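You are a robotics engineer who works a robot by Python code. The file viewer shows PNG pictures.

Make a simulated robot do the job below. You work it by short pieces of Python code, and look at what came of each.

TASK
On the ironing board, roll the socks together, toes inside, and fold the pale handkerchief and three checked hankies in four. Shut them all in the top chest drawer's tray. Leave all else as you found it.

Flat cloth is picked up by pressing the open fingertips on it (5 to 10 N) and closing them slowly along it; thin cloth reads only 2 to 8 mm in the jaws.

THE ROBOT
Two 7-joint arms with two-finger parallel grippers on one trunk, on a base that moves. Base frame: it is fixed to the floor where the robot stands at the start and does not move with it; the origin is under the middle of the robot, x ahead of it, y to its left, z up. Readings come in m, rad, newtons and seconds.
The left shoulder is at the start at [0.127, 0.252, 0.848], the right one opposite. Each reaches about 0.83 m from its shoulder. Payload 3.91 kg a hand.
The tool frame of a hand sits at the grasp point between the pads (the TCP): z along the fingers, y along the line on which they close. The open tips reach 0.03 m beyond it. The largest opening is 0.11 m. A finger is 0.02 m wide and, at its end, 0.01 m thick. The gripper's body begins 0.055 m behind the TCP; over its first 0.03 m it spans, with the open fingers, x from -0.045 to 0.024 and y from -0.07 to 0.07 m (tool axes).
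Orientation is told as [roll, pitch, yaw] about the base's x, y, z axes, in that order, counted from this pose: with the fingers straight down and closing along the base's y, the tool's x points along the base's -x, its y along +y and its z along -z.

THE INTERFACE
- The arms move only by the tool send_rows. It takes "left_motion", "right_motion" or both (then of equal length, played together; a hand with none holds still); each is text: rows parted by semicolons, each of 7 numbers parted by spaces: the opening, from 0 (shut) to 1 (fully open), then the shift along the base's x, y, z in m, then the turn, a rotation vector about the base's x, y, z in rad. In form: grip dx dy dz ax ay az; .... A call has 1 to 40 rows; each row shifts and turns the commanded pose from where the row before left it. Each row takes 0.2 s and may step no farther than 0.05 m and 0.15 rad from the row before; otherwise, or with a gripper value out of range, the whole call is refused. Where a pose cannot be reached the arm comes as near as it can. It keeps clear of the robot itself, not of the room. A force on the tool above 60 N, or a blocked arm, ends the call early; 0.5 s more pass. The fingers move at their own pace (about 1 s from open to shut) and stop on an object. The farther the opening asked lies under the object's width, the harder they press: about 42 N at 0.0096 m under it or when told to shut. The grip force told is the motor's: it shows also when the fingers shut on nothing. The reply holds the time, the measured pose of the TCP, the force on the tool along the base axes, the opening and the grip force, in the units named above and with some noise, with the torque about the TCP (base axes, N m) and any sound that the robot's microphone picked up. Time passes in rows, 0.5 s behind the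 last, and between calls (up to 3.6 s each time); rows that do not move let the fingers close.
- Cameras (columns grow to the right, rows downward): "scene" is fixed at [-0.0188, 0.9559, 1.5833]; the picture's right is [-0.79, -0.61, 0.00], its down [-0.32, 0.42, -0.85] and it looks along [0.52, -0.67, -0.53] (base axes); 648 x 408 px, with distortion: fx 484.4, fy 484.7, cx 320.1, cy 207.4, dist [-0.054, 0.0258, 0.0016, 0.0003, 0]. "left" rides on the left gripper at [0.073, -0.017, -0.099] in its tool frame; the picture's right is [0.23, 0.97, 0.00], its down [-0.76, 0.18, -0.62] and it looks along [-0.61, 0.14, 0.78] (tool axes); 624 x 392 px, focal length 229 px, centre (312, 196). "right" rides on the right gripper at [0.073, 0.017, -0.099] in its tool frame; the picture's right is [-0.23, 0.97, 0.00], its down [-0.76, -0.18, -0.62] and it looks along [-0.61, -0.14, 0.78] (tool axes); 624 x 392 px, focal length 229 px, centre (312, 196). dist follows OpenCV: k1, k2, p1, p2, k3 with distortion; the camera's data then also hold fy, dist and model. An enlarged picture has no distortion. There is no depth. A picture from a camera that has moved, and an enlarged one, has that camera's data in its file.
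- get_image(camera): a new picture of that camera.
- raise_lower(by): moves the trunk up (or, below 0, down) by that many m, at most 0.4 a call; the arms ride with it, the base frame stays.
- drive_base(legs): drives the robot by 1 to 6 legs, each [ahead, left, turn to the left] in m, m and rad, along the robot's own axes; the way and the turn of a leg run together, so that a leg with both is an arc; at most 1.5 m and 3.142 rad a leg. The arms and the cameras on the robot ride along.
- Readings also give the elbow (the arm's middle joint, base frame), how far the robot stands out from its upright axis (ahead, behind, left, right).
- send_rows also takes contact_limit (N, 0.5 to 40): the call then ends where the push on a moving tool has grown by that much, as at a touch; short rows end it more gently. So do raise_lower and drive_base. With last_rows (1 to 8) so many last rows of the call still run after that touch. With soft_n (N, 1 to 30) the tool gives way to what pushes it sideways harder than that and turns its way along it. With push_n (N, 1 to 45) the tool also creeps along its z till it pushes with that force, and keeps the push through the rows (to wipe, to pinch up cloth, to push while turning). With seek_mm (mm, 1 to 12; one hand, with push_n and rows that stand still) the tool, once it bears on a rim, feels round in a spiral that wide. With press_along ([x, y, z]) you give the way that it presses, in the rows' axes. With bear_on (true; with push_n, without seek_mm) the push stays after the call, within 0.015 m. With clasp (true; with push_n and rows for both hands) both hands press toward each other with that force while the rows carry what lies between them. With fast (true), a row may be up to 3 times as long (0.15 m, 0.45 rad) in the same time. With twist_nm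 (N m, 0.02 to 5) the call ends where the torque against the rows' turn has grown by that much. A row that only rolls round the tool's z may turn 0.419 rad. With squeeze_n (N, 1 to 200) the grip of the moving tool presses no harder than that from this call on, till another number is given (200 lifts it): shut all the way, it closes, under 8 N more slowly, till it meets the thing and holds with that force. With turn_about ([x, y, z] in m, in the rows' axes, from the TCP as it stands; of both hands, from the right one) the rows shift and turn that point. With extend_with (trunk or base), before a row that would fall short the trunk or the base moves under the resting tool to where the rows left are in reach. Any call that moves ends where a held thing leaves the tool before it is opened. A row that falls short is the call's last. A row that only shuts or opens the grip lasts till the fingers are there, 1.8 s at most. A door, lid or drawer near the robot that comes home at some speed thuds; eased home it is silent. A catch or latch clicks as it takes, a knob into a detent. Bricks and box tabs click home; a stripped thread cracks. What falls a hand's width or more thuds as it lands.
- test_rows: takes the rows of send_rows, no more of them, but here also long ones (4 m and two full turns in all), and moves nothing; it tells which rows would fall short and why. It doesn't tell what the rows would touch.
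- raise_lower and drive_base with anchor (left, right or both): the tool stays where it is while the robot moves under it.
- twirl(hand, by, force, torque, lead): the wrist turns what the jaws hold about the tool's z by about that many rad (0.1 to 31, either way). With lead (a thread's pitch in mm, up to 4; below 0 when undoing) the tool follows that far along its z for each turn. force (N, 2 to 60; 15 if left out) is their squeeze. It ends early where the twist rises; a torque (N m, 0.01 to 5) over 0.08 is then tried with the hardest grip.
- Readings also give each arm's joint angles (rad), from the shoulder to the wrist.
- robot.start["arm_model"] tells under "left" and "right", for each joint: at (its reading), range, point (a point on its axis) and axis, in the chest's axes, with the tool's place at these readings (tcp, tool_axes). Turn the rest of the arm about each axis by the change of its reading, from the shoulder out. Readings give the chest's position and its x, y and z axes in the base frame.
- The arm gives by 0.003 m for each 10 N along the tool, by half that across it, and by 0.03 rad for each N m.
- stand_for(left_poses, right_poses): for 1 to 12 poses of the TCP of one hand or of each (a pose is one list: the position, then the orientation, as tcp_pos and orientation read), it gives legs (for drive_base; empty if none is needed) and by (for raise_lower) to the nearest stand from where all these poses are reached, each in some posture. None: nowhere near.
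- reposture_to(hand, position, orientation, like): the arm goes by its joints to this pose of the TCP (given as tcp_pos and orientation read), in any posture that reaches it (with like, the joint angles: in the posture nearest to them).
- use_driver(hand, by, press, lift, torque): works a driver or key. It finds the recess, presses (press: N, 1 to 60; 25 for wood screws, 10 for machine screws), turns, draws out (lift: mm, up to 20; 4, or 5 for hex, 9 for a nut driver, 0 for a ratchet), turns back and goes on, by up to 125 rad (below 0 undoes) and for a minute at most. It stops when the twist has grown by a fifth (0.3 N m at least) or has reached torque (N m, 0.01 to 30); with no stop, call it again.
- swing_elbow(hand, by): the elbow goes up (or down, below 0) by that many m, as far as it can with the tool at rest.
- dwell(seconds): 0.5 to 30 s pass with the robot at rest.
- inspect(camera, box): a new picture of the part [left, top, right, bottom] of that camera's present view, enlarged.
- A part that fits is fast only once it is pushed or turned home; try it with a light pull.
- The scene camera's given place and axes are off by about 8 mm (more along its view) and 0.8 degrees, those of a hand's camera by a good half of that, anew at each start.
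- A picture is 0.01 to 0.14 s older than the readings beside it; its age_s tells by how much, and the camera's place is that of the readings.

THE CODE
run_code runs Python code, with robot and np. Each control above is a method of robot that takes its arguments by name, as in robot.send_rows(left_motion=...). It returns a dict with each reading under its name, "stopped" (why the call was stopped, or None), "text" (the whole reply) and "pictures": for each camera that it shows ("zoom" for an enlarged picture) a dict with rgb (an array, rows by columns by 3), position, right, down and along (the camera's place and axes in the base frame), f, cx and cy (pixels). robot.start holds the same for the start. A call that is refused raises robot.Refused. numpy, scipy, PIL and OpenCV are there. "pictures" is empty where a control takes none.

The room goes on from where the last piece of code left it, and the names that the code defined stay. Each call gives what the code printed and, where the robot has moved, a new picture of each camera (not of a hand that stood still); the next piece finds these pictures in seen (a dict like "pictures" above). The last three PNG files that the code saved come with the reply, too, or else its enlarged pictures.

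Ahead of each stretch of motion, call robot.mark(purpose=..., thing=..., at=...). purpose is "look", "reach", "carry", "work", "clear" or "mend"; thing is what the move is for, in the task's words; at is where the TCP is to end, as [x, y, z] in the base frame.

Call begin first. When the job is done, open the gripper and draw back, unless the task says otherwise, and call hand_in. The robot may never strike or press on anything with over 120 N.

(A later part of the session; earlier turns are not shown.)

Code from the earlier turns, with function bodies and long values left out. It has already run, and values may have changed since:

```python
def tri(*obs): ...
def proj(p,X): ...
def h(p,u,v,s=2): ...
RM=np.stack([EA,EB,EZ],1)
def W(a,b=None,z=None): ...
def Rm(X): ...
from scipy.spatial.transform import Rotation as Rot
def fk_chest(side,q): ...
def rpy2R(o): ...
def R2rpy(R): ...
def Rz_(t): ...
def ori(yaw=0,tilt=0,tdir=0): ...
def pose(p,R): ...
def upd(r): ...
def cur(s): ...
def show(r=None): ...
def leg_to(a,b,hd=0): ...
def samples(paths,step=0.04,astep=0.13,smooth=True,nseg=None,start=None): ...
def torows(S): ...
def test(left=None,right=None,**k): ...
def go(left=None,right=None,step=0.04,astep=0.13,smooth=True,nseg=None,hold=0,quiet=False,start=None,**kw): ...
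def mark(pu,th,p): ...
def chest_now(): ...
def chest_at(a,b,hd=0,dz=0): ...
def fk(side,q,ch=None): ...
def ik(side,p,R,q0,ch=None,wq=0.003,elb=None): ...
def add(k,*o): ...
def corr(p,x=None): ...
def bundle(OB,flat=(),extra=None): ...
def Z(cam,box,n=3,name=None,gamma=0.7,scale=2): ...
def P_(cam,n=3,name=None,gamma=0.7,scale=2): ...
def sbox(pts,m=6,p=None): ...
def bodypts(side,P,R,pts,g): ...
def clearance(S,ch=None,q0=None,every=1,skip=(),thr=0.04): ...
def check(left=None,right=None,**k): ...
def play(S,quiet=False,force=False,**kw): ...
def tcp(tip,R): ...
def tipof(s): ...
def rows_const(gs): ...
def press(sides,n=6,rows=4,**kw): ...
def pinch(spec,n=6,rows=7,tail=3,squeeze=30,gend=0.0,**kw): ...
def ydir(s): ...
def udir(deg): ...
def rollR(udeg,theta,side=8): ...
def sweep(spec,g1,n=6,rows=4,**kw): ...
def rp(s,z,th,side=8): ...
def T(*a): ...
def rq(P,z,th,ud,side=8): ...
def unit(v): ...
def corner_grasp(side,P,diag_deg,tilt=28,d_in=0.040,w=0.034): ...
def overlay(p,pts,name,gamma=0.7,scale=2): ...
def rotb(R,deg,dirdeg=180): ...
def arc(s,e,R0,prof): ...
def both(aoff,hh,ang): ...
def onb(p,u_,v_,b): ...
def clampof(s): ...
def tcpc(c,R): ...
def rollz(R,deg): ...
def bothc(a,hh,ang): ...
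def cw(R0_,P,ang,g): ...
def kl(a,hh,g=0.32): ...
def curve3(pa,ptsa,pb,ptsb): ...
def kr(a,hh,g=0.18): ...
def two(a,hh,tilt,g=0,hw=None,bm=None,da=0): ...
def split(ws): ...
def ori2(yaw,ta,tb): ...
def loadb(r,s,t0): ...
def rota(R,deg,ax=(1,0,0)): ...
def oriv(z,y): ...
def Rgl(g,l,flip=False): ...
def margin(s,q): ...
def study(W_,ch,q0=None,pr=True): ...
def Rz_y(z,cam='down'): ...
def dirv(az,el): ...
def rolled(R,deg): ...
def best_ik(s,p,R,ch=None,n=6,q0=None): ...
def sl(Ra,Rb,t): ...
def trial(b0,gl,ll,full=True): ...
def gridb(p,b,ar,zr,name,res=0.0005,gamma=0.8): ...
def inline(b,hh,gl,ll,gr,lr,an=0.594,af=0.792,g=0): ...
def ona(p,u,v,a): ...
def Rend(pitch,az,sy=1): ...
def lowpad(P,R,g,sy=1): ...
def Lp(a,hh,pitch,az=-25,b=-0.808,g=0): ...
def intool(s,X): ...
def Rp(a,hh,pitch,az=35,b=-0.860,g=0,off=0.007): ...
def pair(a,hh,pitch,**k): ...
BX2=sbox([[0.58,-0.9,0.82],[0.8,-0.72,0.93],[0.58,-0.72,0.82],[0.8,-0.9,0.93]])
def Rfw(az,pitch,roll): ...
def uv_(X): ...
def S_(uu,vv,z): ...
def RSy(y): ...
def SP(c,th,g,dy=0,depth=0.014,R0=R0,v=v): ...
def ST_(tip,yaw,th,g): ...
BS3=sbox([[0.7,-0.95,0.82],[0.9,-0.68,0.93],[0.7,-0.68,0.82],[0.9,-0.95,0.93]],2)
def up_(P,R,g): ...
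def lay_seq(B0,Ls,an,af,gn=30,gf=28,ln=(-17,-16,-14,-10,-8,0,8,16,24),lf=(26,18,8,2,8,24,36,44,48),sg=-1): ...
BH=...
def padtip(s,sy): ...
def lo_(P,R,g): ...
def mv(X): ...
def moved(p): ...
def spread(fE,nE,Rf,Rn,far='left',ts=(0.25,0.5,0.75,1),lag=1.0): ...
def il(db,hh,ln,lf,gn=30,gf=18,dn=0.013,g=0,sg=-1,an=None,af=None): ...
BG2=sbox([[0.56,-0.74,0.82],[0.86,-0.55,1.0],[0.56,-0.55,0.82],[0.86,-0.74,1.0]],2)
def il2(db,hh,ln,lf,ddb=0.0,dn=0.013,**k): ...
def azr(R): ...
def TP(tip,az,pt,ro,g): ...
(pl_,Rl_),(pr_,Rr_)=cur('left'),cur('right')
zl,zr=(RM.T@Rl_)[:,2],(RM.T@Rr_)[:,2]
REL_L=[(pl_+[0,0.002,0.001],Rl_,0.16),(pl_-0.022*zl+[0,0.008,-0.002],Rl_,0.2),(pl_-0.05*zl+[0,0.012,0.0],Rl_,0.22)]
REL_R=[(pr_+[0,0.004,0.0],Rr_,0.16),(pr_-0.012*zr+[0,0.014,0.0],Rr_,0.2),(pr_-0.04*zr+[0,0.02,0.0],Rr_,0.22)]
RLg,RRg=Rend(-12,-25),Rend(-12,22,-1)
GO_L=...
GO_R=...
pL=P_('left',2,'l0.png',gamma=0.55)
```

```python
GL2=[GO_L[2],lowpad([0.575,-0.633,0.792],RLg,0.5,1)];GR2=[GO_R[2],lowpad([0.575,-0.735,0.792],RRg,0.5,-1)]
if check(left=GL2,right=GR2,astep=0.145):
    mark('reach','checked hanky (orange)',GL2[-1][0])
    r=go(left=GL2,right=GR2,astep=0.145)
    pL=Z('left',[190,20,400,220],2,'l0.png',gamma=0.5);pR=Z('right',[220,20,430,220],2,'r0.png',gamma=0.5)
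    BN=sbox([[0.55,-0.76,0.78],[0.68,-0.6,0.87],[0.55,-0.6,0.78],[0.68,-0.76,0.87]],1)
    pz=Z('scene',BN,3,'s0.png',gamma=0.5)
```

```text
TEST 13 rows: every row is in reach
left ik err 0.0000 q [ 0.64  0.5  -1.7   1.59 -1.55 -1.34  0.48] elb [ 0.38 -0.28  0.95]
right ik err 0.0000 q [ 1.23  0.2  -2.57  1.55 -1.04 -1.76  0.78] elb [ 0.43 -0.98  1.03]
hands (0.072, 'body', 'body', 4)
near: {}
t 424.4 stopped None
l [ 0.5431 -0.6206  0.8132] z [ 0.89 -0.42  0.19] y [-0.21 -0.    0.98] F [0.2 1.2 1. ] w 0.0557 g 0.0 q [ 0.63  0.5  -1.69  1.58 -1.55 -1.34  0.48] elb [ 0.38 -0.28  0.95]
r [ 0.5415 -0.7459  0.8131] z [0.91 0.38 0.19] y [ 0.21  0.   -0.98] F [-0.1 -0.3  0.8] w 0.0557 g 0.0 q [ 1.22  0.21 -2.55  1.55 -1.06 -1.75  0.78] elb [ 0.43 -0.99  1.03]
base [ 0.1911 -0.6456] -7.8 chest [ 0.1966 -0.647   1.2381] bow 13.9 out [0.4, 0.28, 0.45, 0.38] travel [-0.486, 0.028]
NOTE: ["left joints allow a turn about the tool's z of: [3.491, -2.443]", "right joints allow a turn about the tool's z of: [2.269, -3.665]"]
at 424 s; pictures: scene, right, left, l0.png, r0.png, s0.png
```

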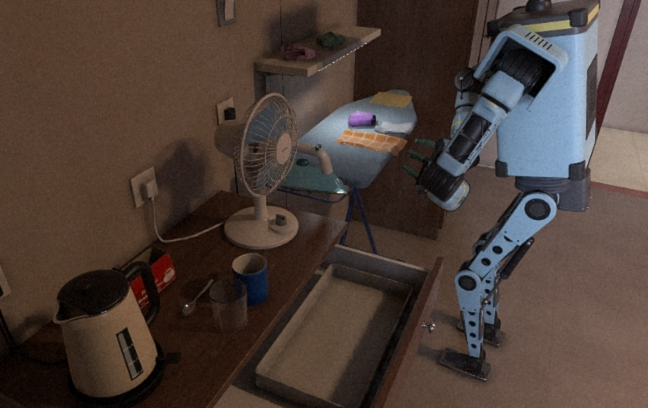

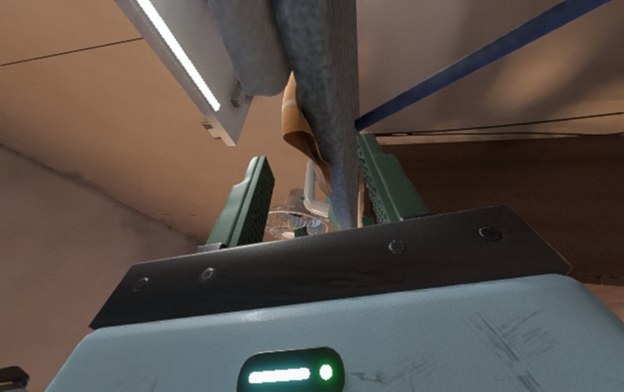

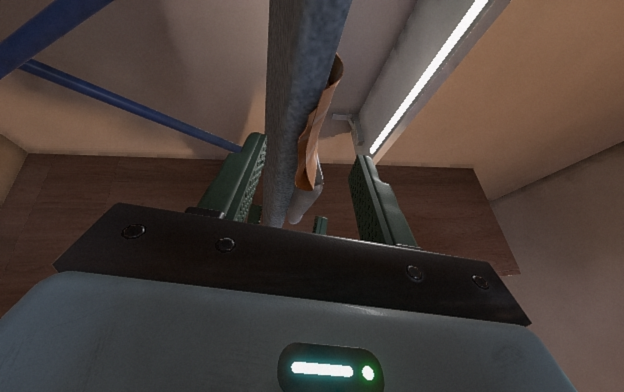

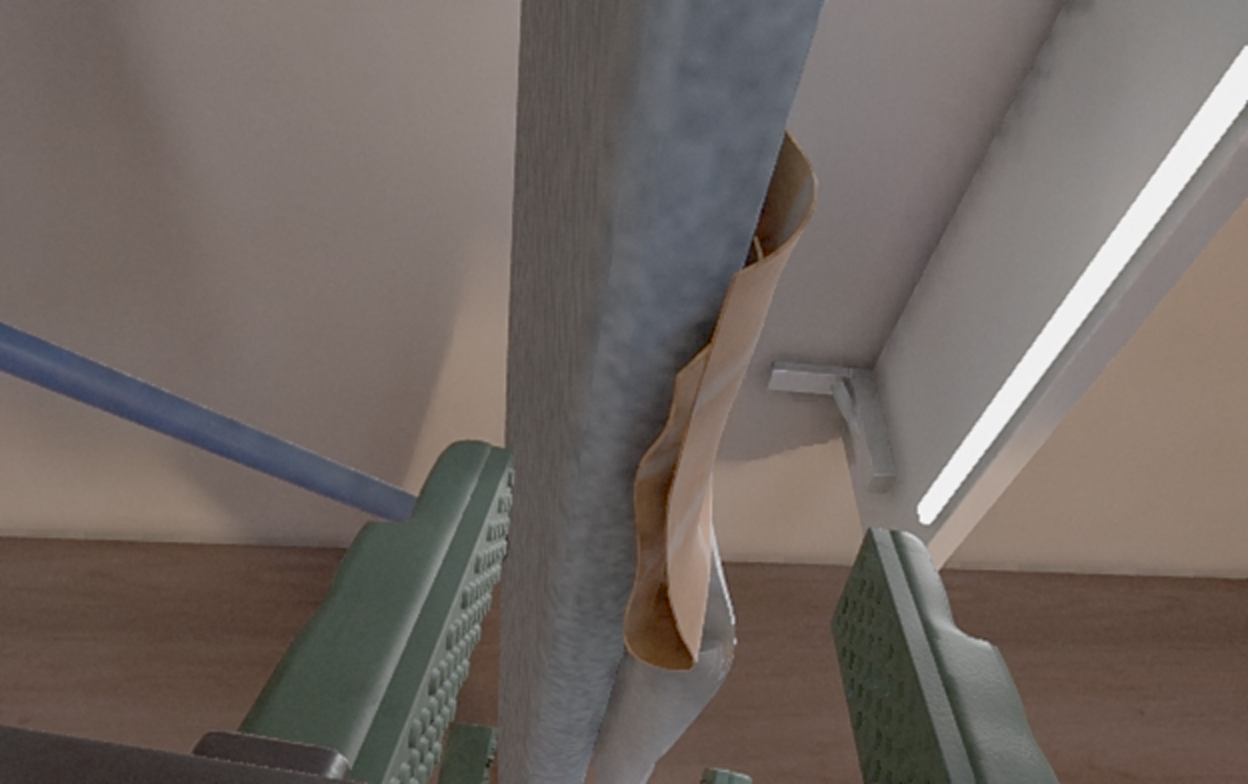

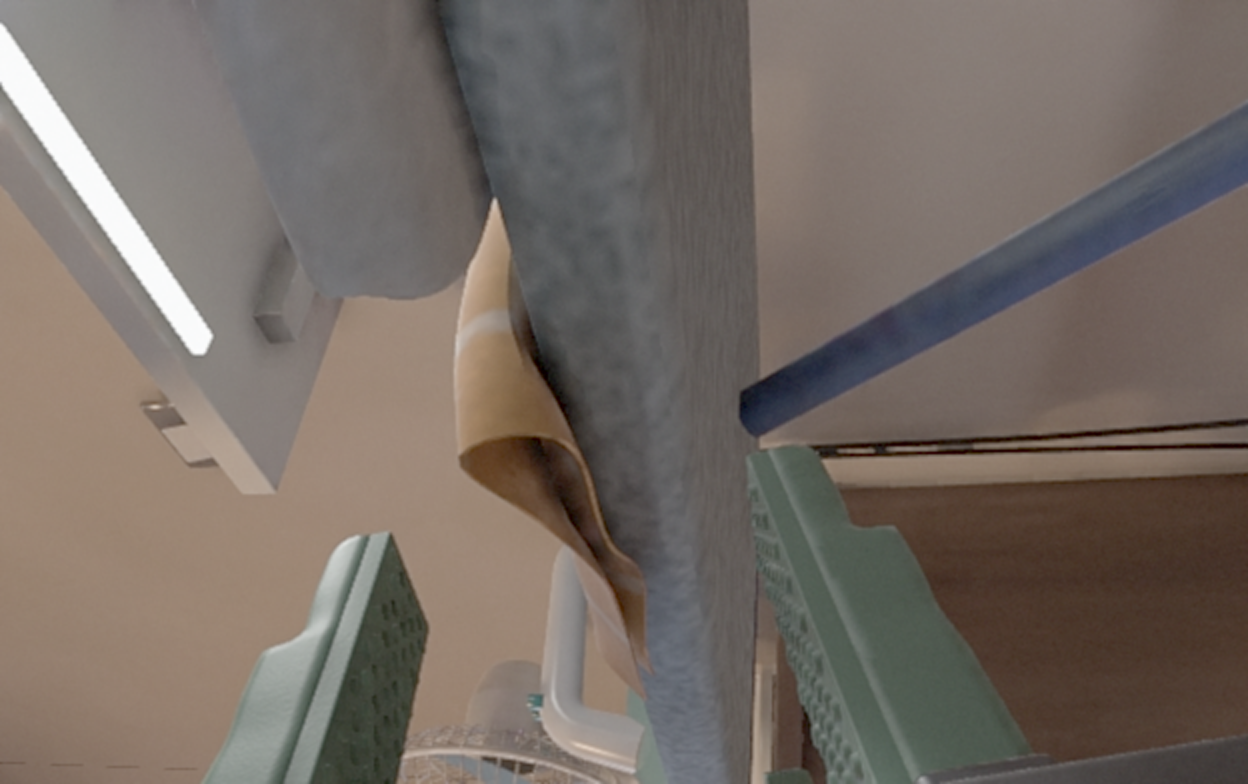

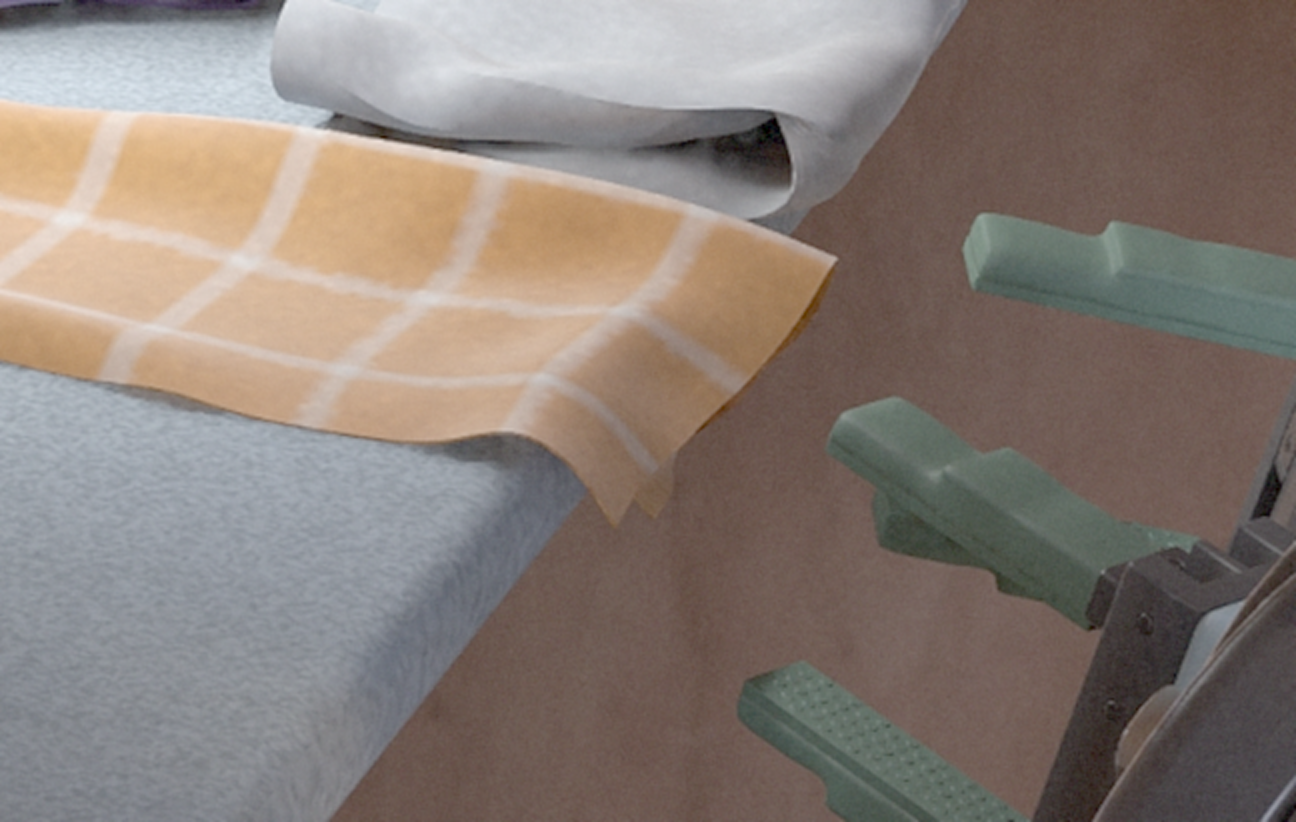

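```python
print('top corner',T(h(pL,738,273),h(pR,645,697)),T(h(pL,738,273),h(pz,617,526)))
print('bot corner',T(h(pL,711,343),h(pR,651,670)),T(h(pL,711,343),h(pz,657,517)))
print('tube top',T(h(pL,695,660),h(pR,461,460)),T(h(pL,695,660),h(pz,836,260)))
print('bottom edge')
curve3(pL,[(678,375),(670,420),(637,470),(636,530),(634,585),(625,635),(660,667)],pR,[(651,670),(645,620),(642,570),(610,540),(590,490),(575,447),(520,436),(461,460)])
print('top edge')
curve3(pL,[(718,340),(695,410),(672,490),(666,560),(675,620)],pR,[(645,697),(625,630),(590,570),(540,520),(461,465)])
print('pale corner',T(h(pL,735,645),h(pR,325,295)))
```

```text
top corner (array([ 0.6089, -0.6098,  0.8252]), [0.0012, 0.0012]) (array([ 0.6045, -0.6081,  0.8243]), [0.0023, 0.0023])
bot corner (array([ 0.6093, -0.6247,  0.8228]), [0.0002, 0.0002]) (array([ 0.5996, -0.6189,  0.8223]), [0.0031, 0.0031])
tube top (array([ 0.5981, -0.727 ,  0.8423]), [0.0013, 0.0013]) (array([ 0.5938, -0.7248,  0.8414]), [0.0036, 0.0036])
bottom edge
(678, 375) (array([ 0.6226, -0.6462,  0.8226]), [0.0, 0.0])
(670, 420) (array([ 0.6148, -0.6509,  0.8211]), [0.0, 0.0])
(637, 470) (array([ 0.6143, -0.667 ,  0.818 ]), [0.0013, 0.0013])
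(636, 530) (array([ 0.6052, -0.676 ,  0.8172]), [0.0, 0.0])
(634, 585) (array([ 0.5894, -0.6739,  0.8152]), [0.0, 0.0])
(625, 635) (array([ 0.5798, -0.6786,  0.8132]), [0.0, 0.0])
(660, 667) (array([ 0.5984, -0.7307,  0.8319]), [0.0, 0.0])
top edge
(718, 340) (array([ 0.6154, -0.6299,  0.8274]), [0.0011, 0.0011])
(695, 410) (array([ 0.5989, -0.6308,  0.8216]), [0.0013, 0.0013])
(672, 490) (array([ 0.5912, -0.6438,  0.8191]), [0.0012, 0.0012])
(666, 560) (array([ 0.596 , -0.6737,  0.8227]), [0.0, 0.0])
(675, 620) (array([ 0.5975, -0.7028,  0.8306]), [0.0, 0.0])
pale corner (array([ 0.616 , -0.7517,  0.8625]), [0.0014, 0.0014])
at 424 s; pictures: none, as the robot has not moved
```

```python
def RRp(p): return Rend(p,22,-1)
def RLp(p): return Rend(p,-25,1)
w=[lowpad([0.602,-0.715,0.795],RRp(-12),0.52,-1),lowpad([0.6135,-0.709,0.803],RRp(-12),0.5,-1),lowpad([0.6135,-0.709,0.818],RRp(-8),0.4,-1),lowpad([0.614,-0.709,0.832],RRp(-2),0.3,-1)]
if check(right=w):
    mark('reach','checked hanky (orange)',w[-1][0])
    r=go(right=w,step=0.012,contact_limit=4)
    pL=Z('left',[190,20,400,220],2,'l0.png',gamma=0.5);pR=Z('right',[220,50,430,250],2,'r0.png',gamma=0.5);pz=Z('scene',BN,3,'s0.png',gamma=0.5)
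```

```text
TEST 4 rows: every row is in reach
right ik err 0.0000 q [ 1.37  0.22 -2.46  1.71 -0.86 -1.57  0.76] elb [ 0.46 -0.99  1.07]
left ik err 0.0000 q [ 0.63  0.5  -1.69  1.58 -1.55 -1.34  0.49] elb [ 0.38 -0.28  0.95]
hands (0.07, 'fing', 'body', 4)
near: {('right', 'pale'): (0.018, 'fing', 4)}
t 427.8 stopped None
l [ 0.543  -0.6207  0.8132] z [ 0.89 -0.42  0.19] y [-0.21 -0.    0.98] F [-0.   1.2  0.6] w 0.0557 g 0.1 q [ 0.63  0.5  -1.69  1.58 -1.55 -1.34  0.48] elb [ 0.38 -0.28  0.95]
r [ 0.5852 -0.7204  0.8469] z [0.93 0.37 0.03] y [ 0.04 -0.   -1.  ] F [-0.1 -0.2  0.8] w 0.0326 g 0.2 q [ 1.18  0.39 -2.17  1.71 -1.06 -1.35  0.6 ] elb [ 0.41 -1.03  1.03]
base [ 0.1911 -0.6456] -7.8 chest [ 0.1968 -0.6471  1.2378] bow 13.9 out [0.44, 0.28, 0.45, 0.43] travel [-0.486, 0.028]
NOTE: ["right joints allow a turn about the tool's z of: [2.443, -3.84]"]
at 428 s; pictures: scene, right, l0.png, r0.png, s0.png
```

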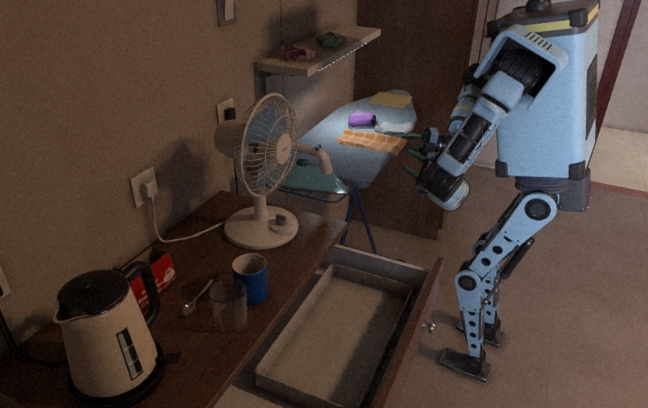

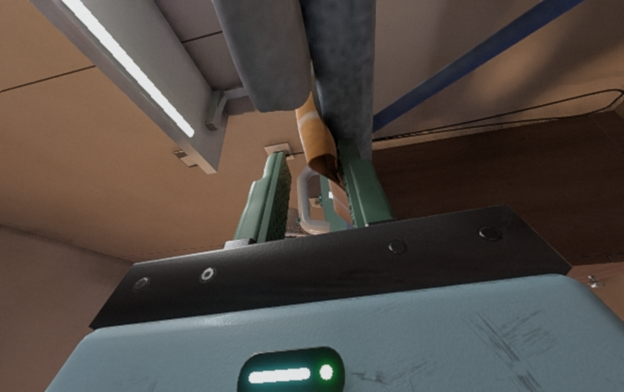

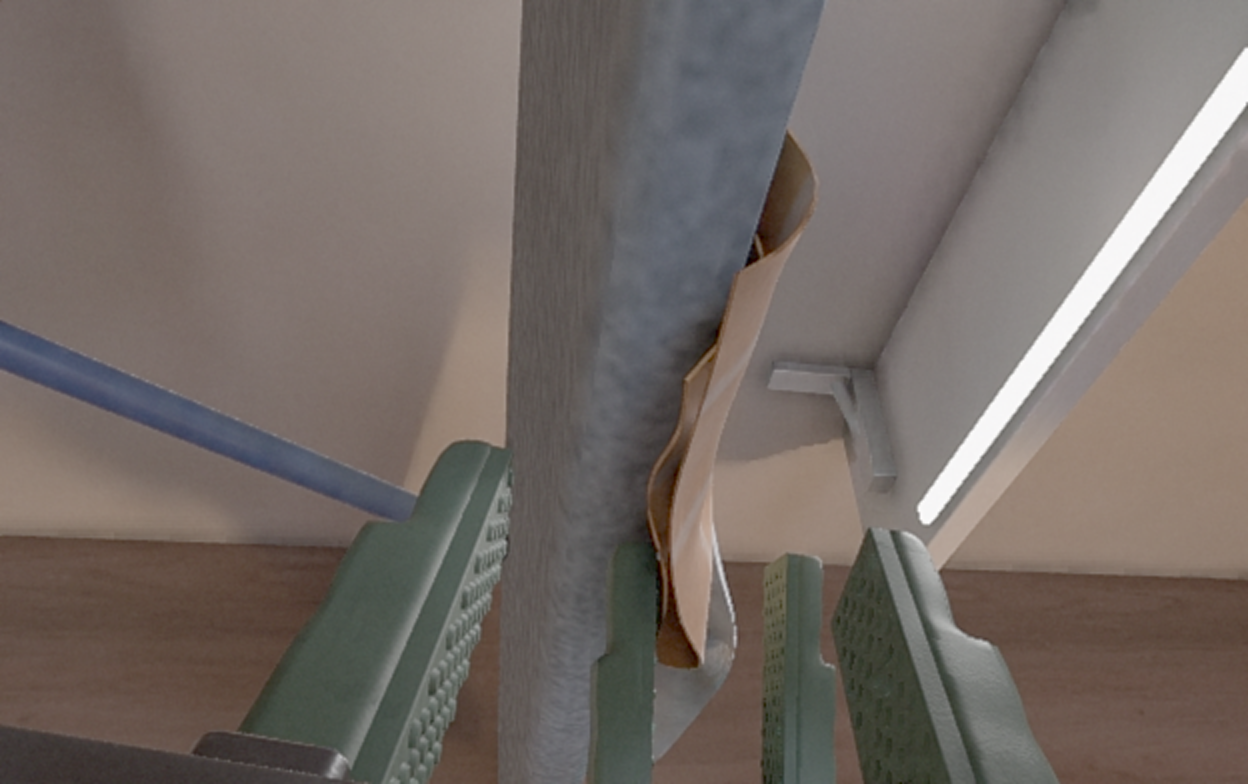

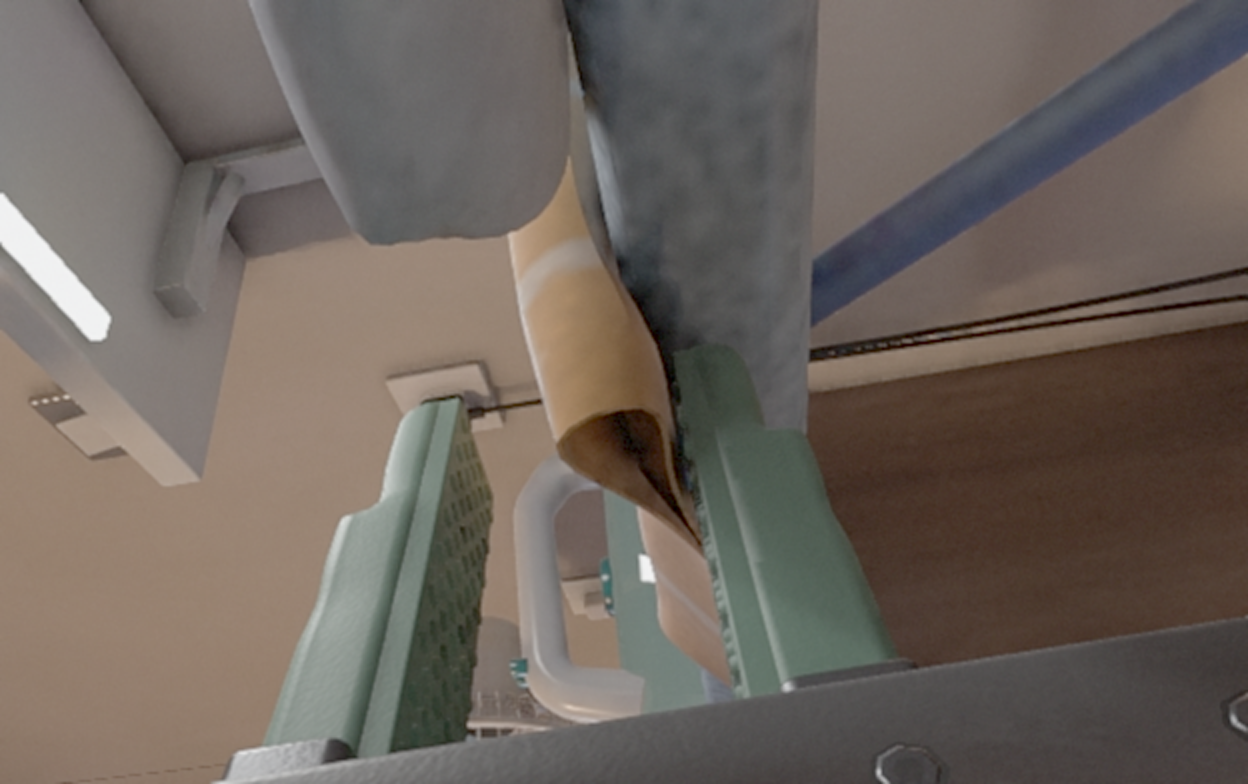

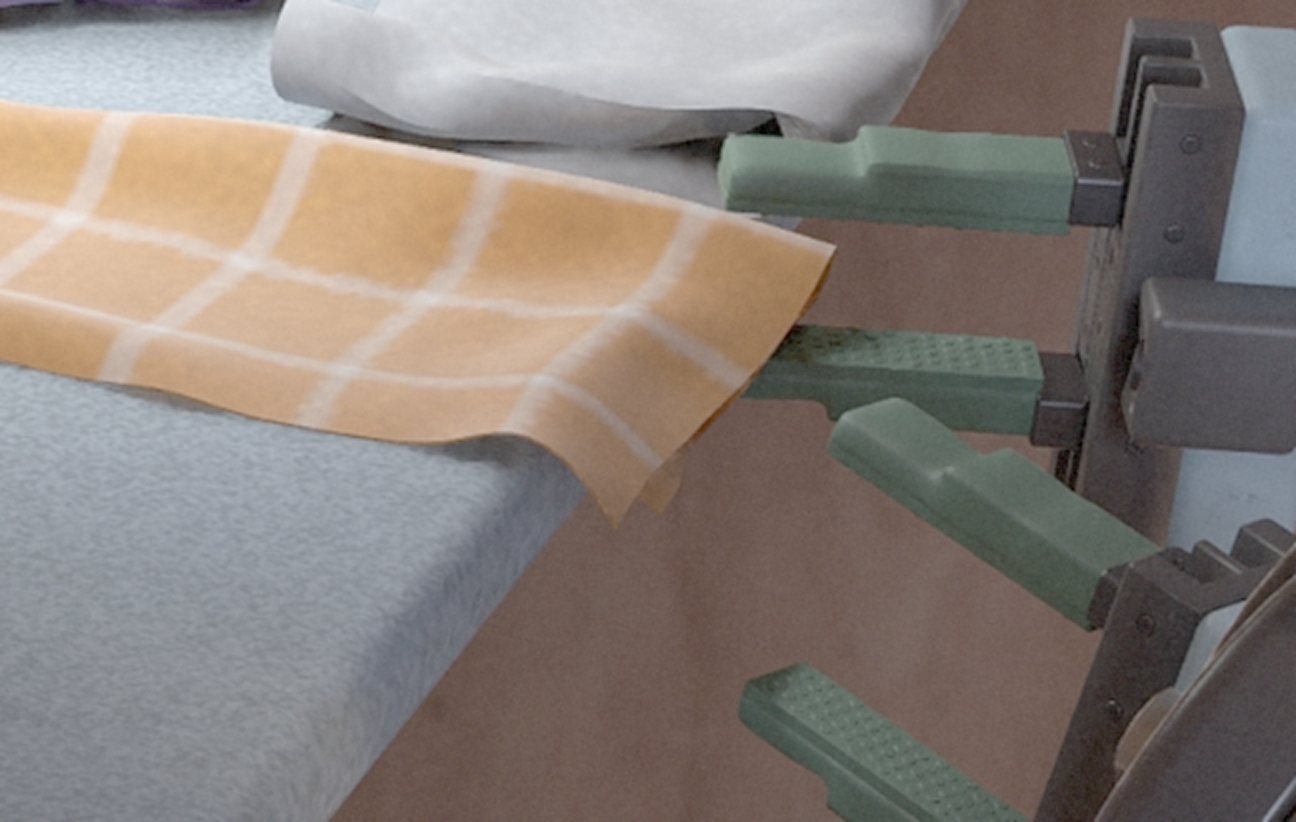

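```python
import inspect as _ins
print(BG2,BN,BH,BS3,BX2)
show()
```

```text
[321, 87, 418, 170] [373, 126, 420, 174] [328, 9, 388, 61] [325, 88, 399, 148] [350, 90, 428, 154]
t 427.8 stopped None
l [ 0.543  -0.6207  0.8132] z [ 0.89 -0.42  0.19] y [-0.21 -0.    0.98] F [-0.   1.2  0.6] w 0.0557 g 0.1 q [ 0.63  0.5  -1.69  1.58 -1.55 -1.34  0.48] elb [ 0.38 -0.28  0.95]
r [ 0.5852 -0.7204  0.8469] z [0.93 0.37 0.03] y [ 0.04 -0.   -1.  ] F [-0.1 -0.2  0.8] w 0.0326 g 0.2 q [ 1.18  0.39 -2.17  1.71 -1.06 -1.35  0.6 ] elb [ 0.41 -1.03  1.03]
base [ 0.1911 -0.6456] -7.8 chest [ 0.1968 -0.6471  1.2378] bow 13.9 out [0.44, 0.28, 0.45, 0.43] travel [-0.486, 0.028]
NOTE: ["right joints allow a turn about the tool's z of: [2.443, -3.84]"]
at 428 s; pictures: none, as the robot has not moved
```

```python
pr=P_('right',name='r.png');pl=P_('left',name='l.png');ps=Z('scene',[330,95,430,170],name='s.png')
```

```text
at 428 s; pictures: r.png, l.png, s.png
```

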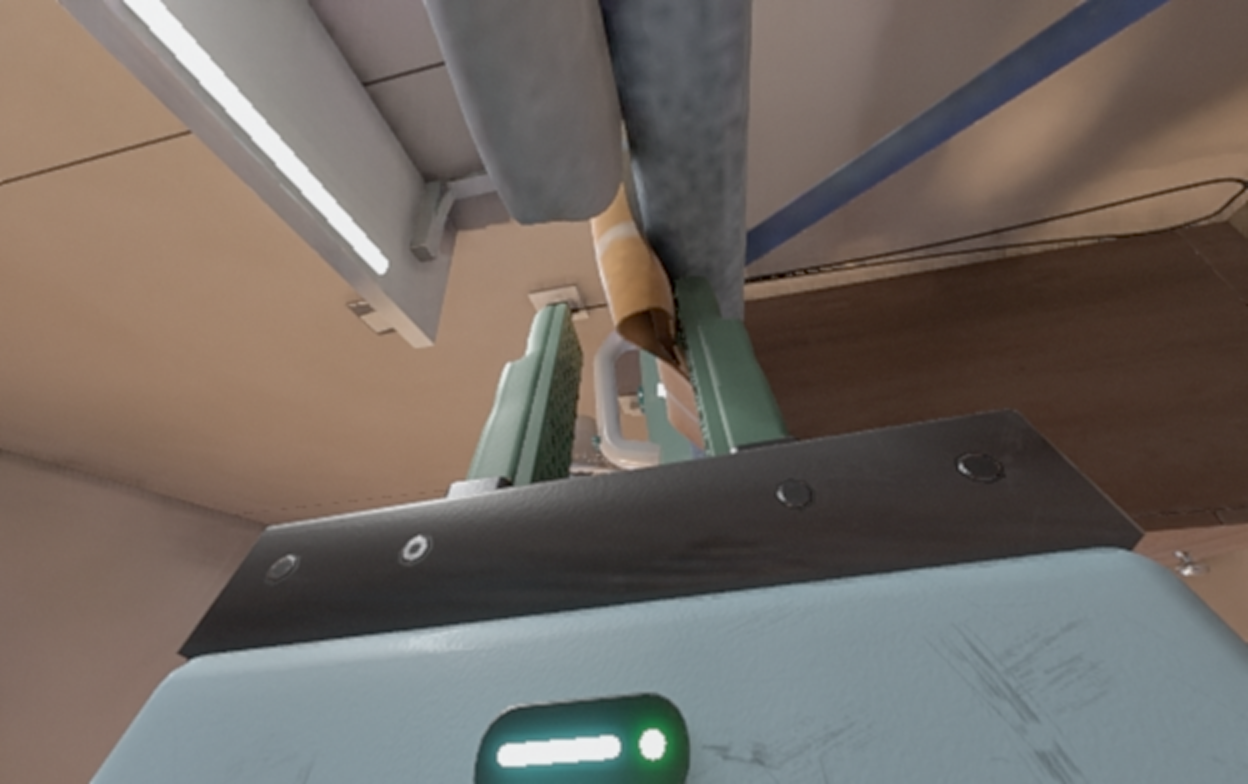

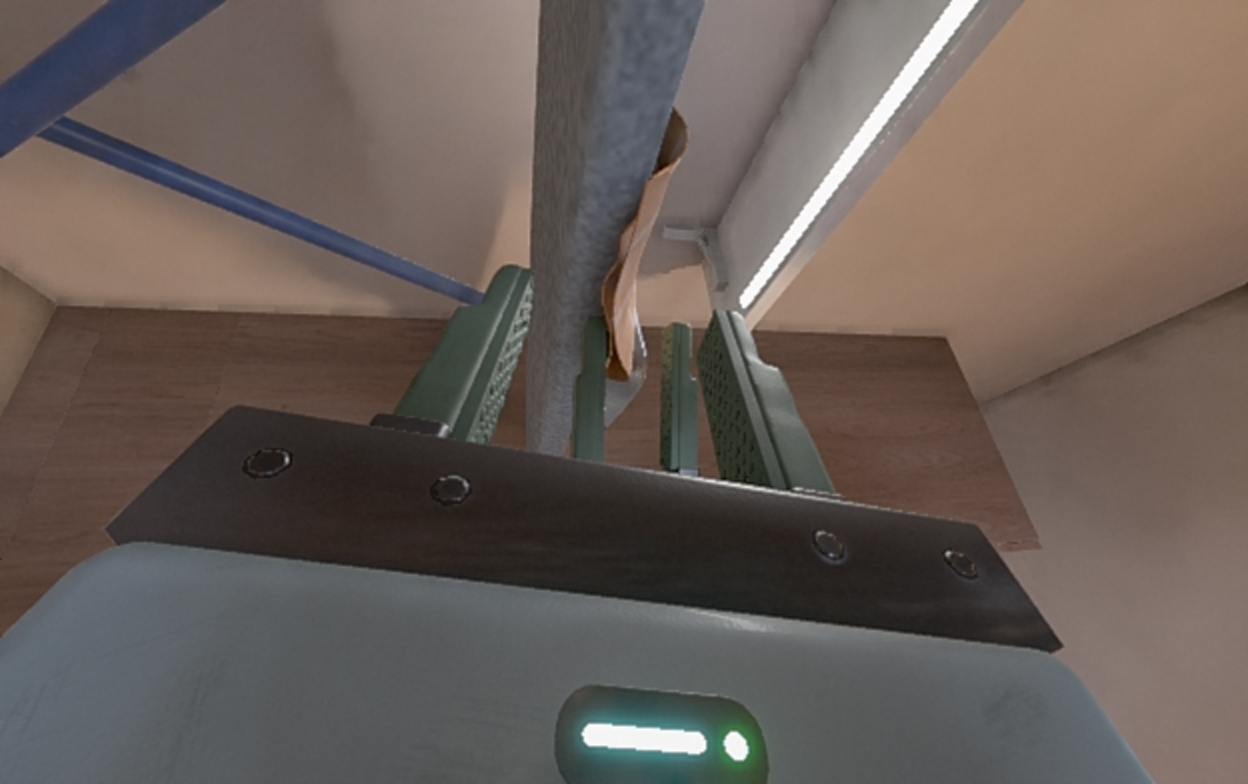

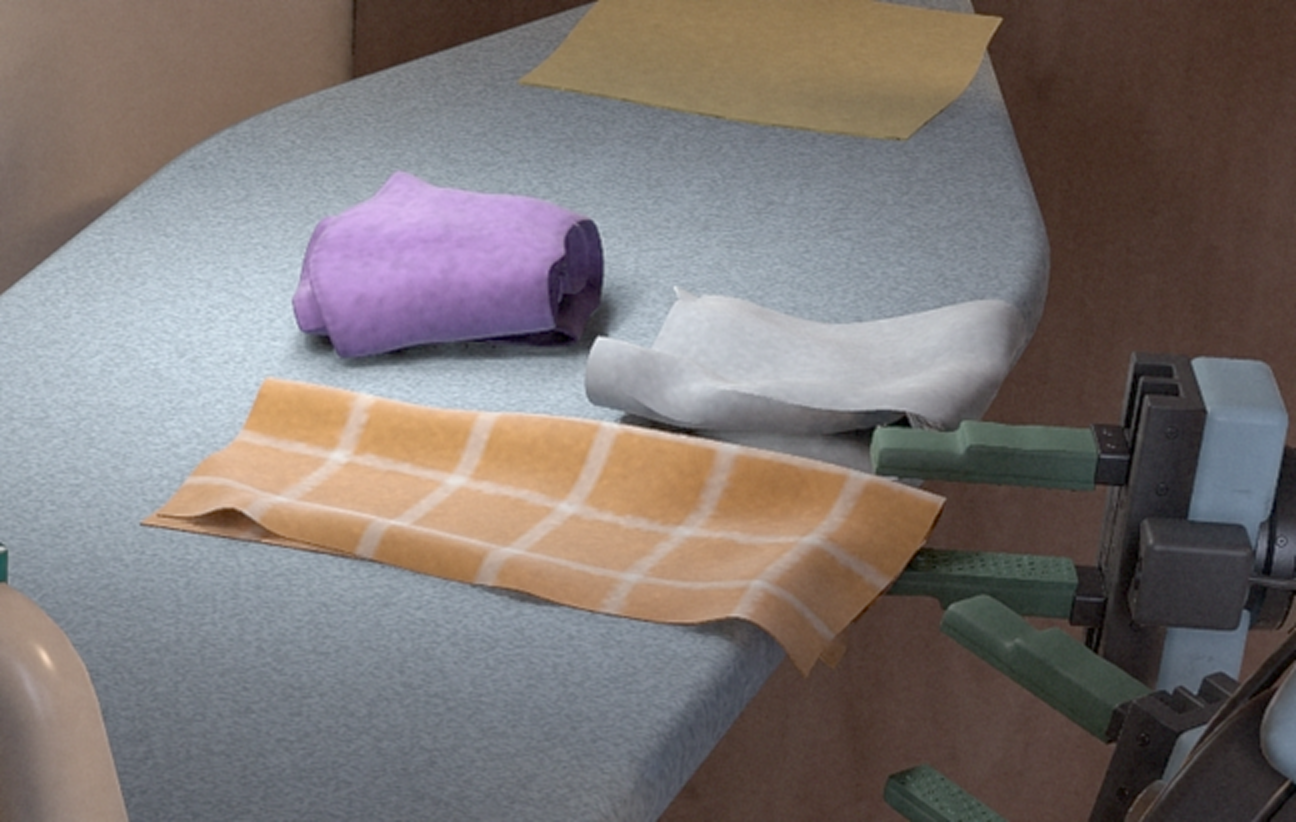

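```python
R0=RRp(-2)
mark('work','orange checked hanky',tcp([0.607,-0.708,0.866],RRp(12)))
r=go(right=[lowpad([0.614,-0.709,0.833],R0,0.15,-1),(tcp([0.614,-0.709,0.836],R0),R0,0)],nseg=[2,2] if False else None,hold=4,quiet=True)
r=go(right=[(tcp([0.611,-0.708,0.853],RRp(5)),RRp(5),0),(tcp([0.606,-0.708,0.868],RRp(12)),RRp(12),0)],step=0.015,hold=1)
pr=P_('right',name='r.png');pl=P_('left',name='l.png');ps=Z('scene',[330,95,430,170],name='s.png')
```

```text
t 430.2 stopped None
l [ 0.5432 -0.6204  0.8131] z [ 0.89 -0.42  0.19] y [-0.21 -0.    0.98] F [0.1 1.2 0.5] w 0.0557 g 0.1 q [ 0.63  0.5  -1.69  1.58 -1.55 -1.34  0.48] elb [ 0.38 -0.28  0.95]
r [ 0.5786 -0.7193  0.8727] z [ 0.91  0.37 -0.2 ] y [-0.21 -0.01 -0.98] F [-0.3 -0.2  0.7] w 0.0022 g 42.2 q [ 1.28  0.47 -2.12  1.96 -0.76 -1.25  0.48] elb [ 0.42 -1.06  1.06]
base [ 0.1911 -0.6456] -7.8 chest [ 0.1969 -0.6469  1.2378] bow 13.9 out [0.43, 0.28, 0.45, 0.45] travel [-0.486, 0.028]
NOTE: ["right joints allow a turn about the tool's z of: [4.538, -3.84]"]
at 430 s; pictures: scene, right, r.png, l.png, s.png
```

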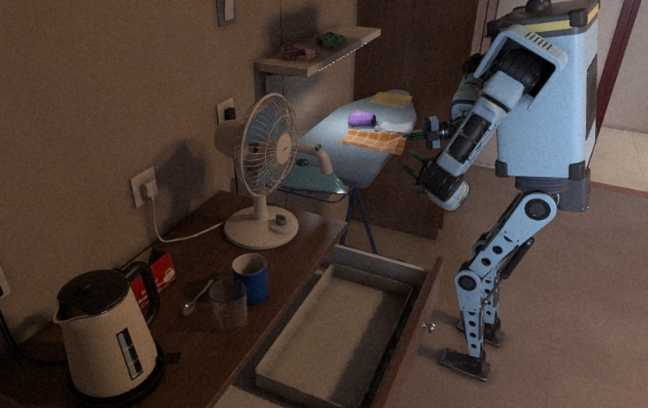

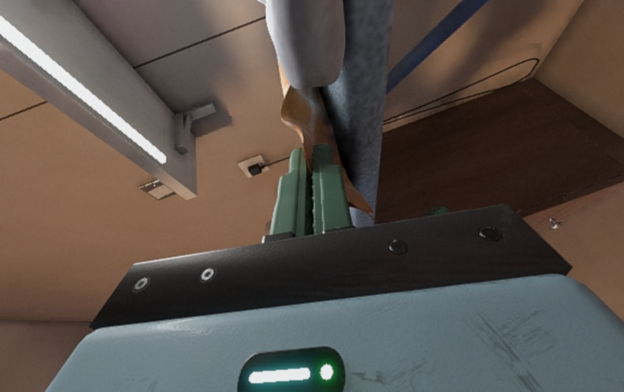

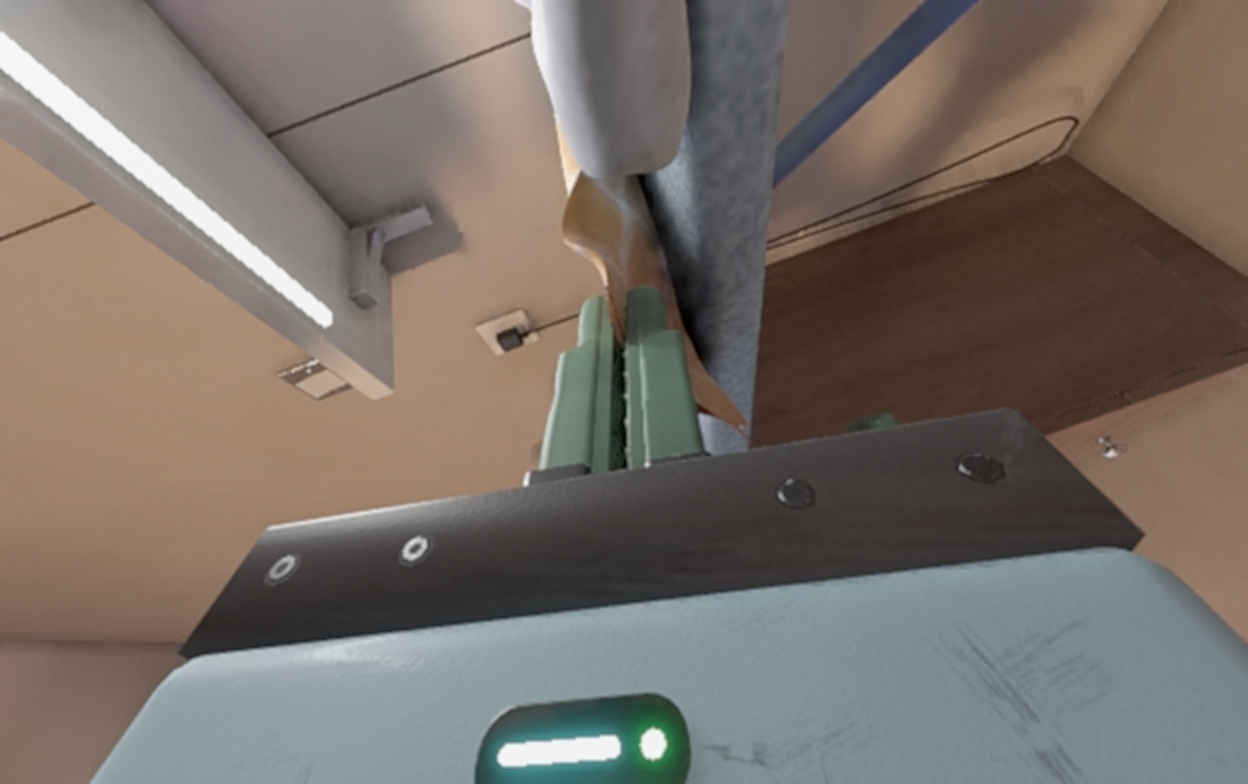

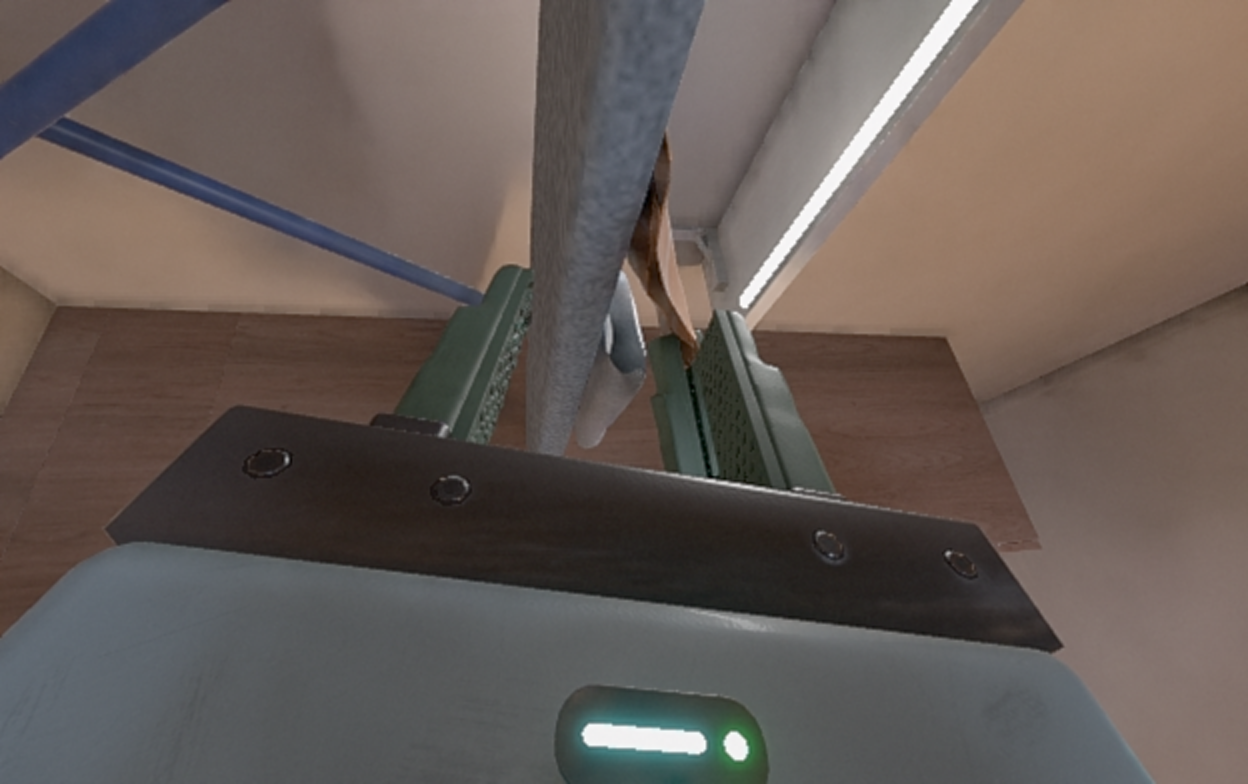

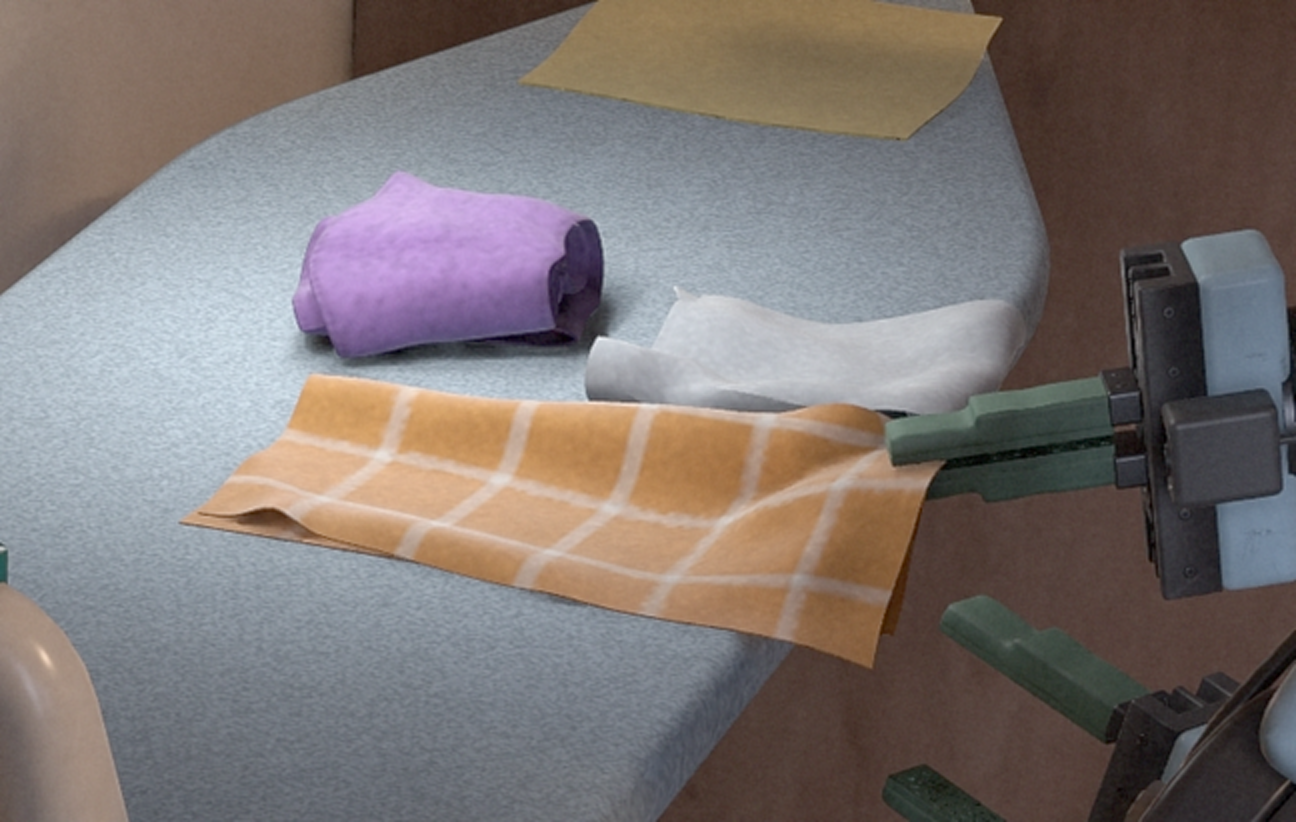

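```python
zl=Z('left',[270,50,410,200],name='l.png',gamma=0.6);zr=Z('right',[270,120,410,235],name='r.png',gamma=0.6);zs=Z('scene',[380,120,415,162],name='s.png',gamma=0.6)
print(zl['rgb'].shape,zr['rgb'].shape,zs['rgb'].shape)
```

```text
(392, 624, 3) (392, 624, 3) (411, 648, 3)
at 430 s; pictures: l.png, r.png, s.png
```

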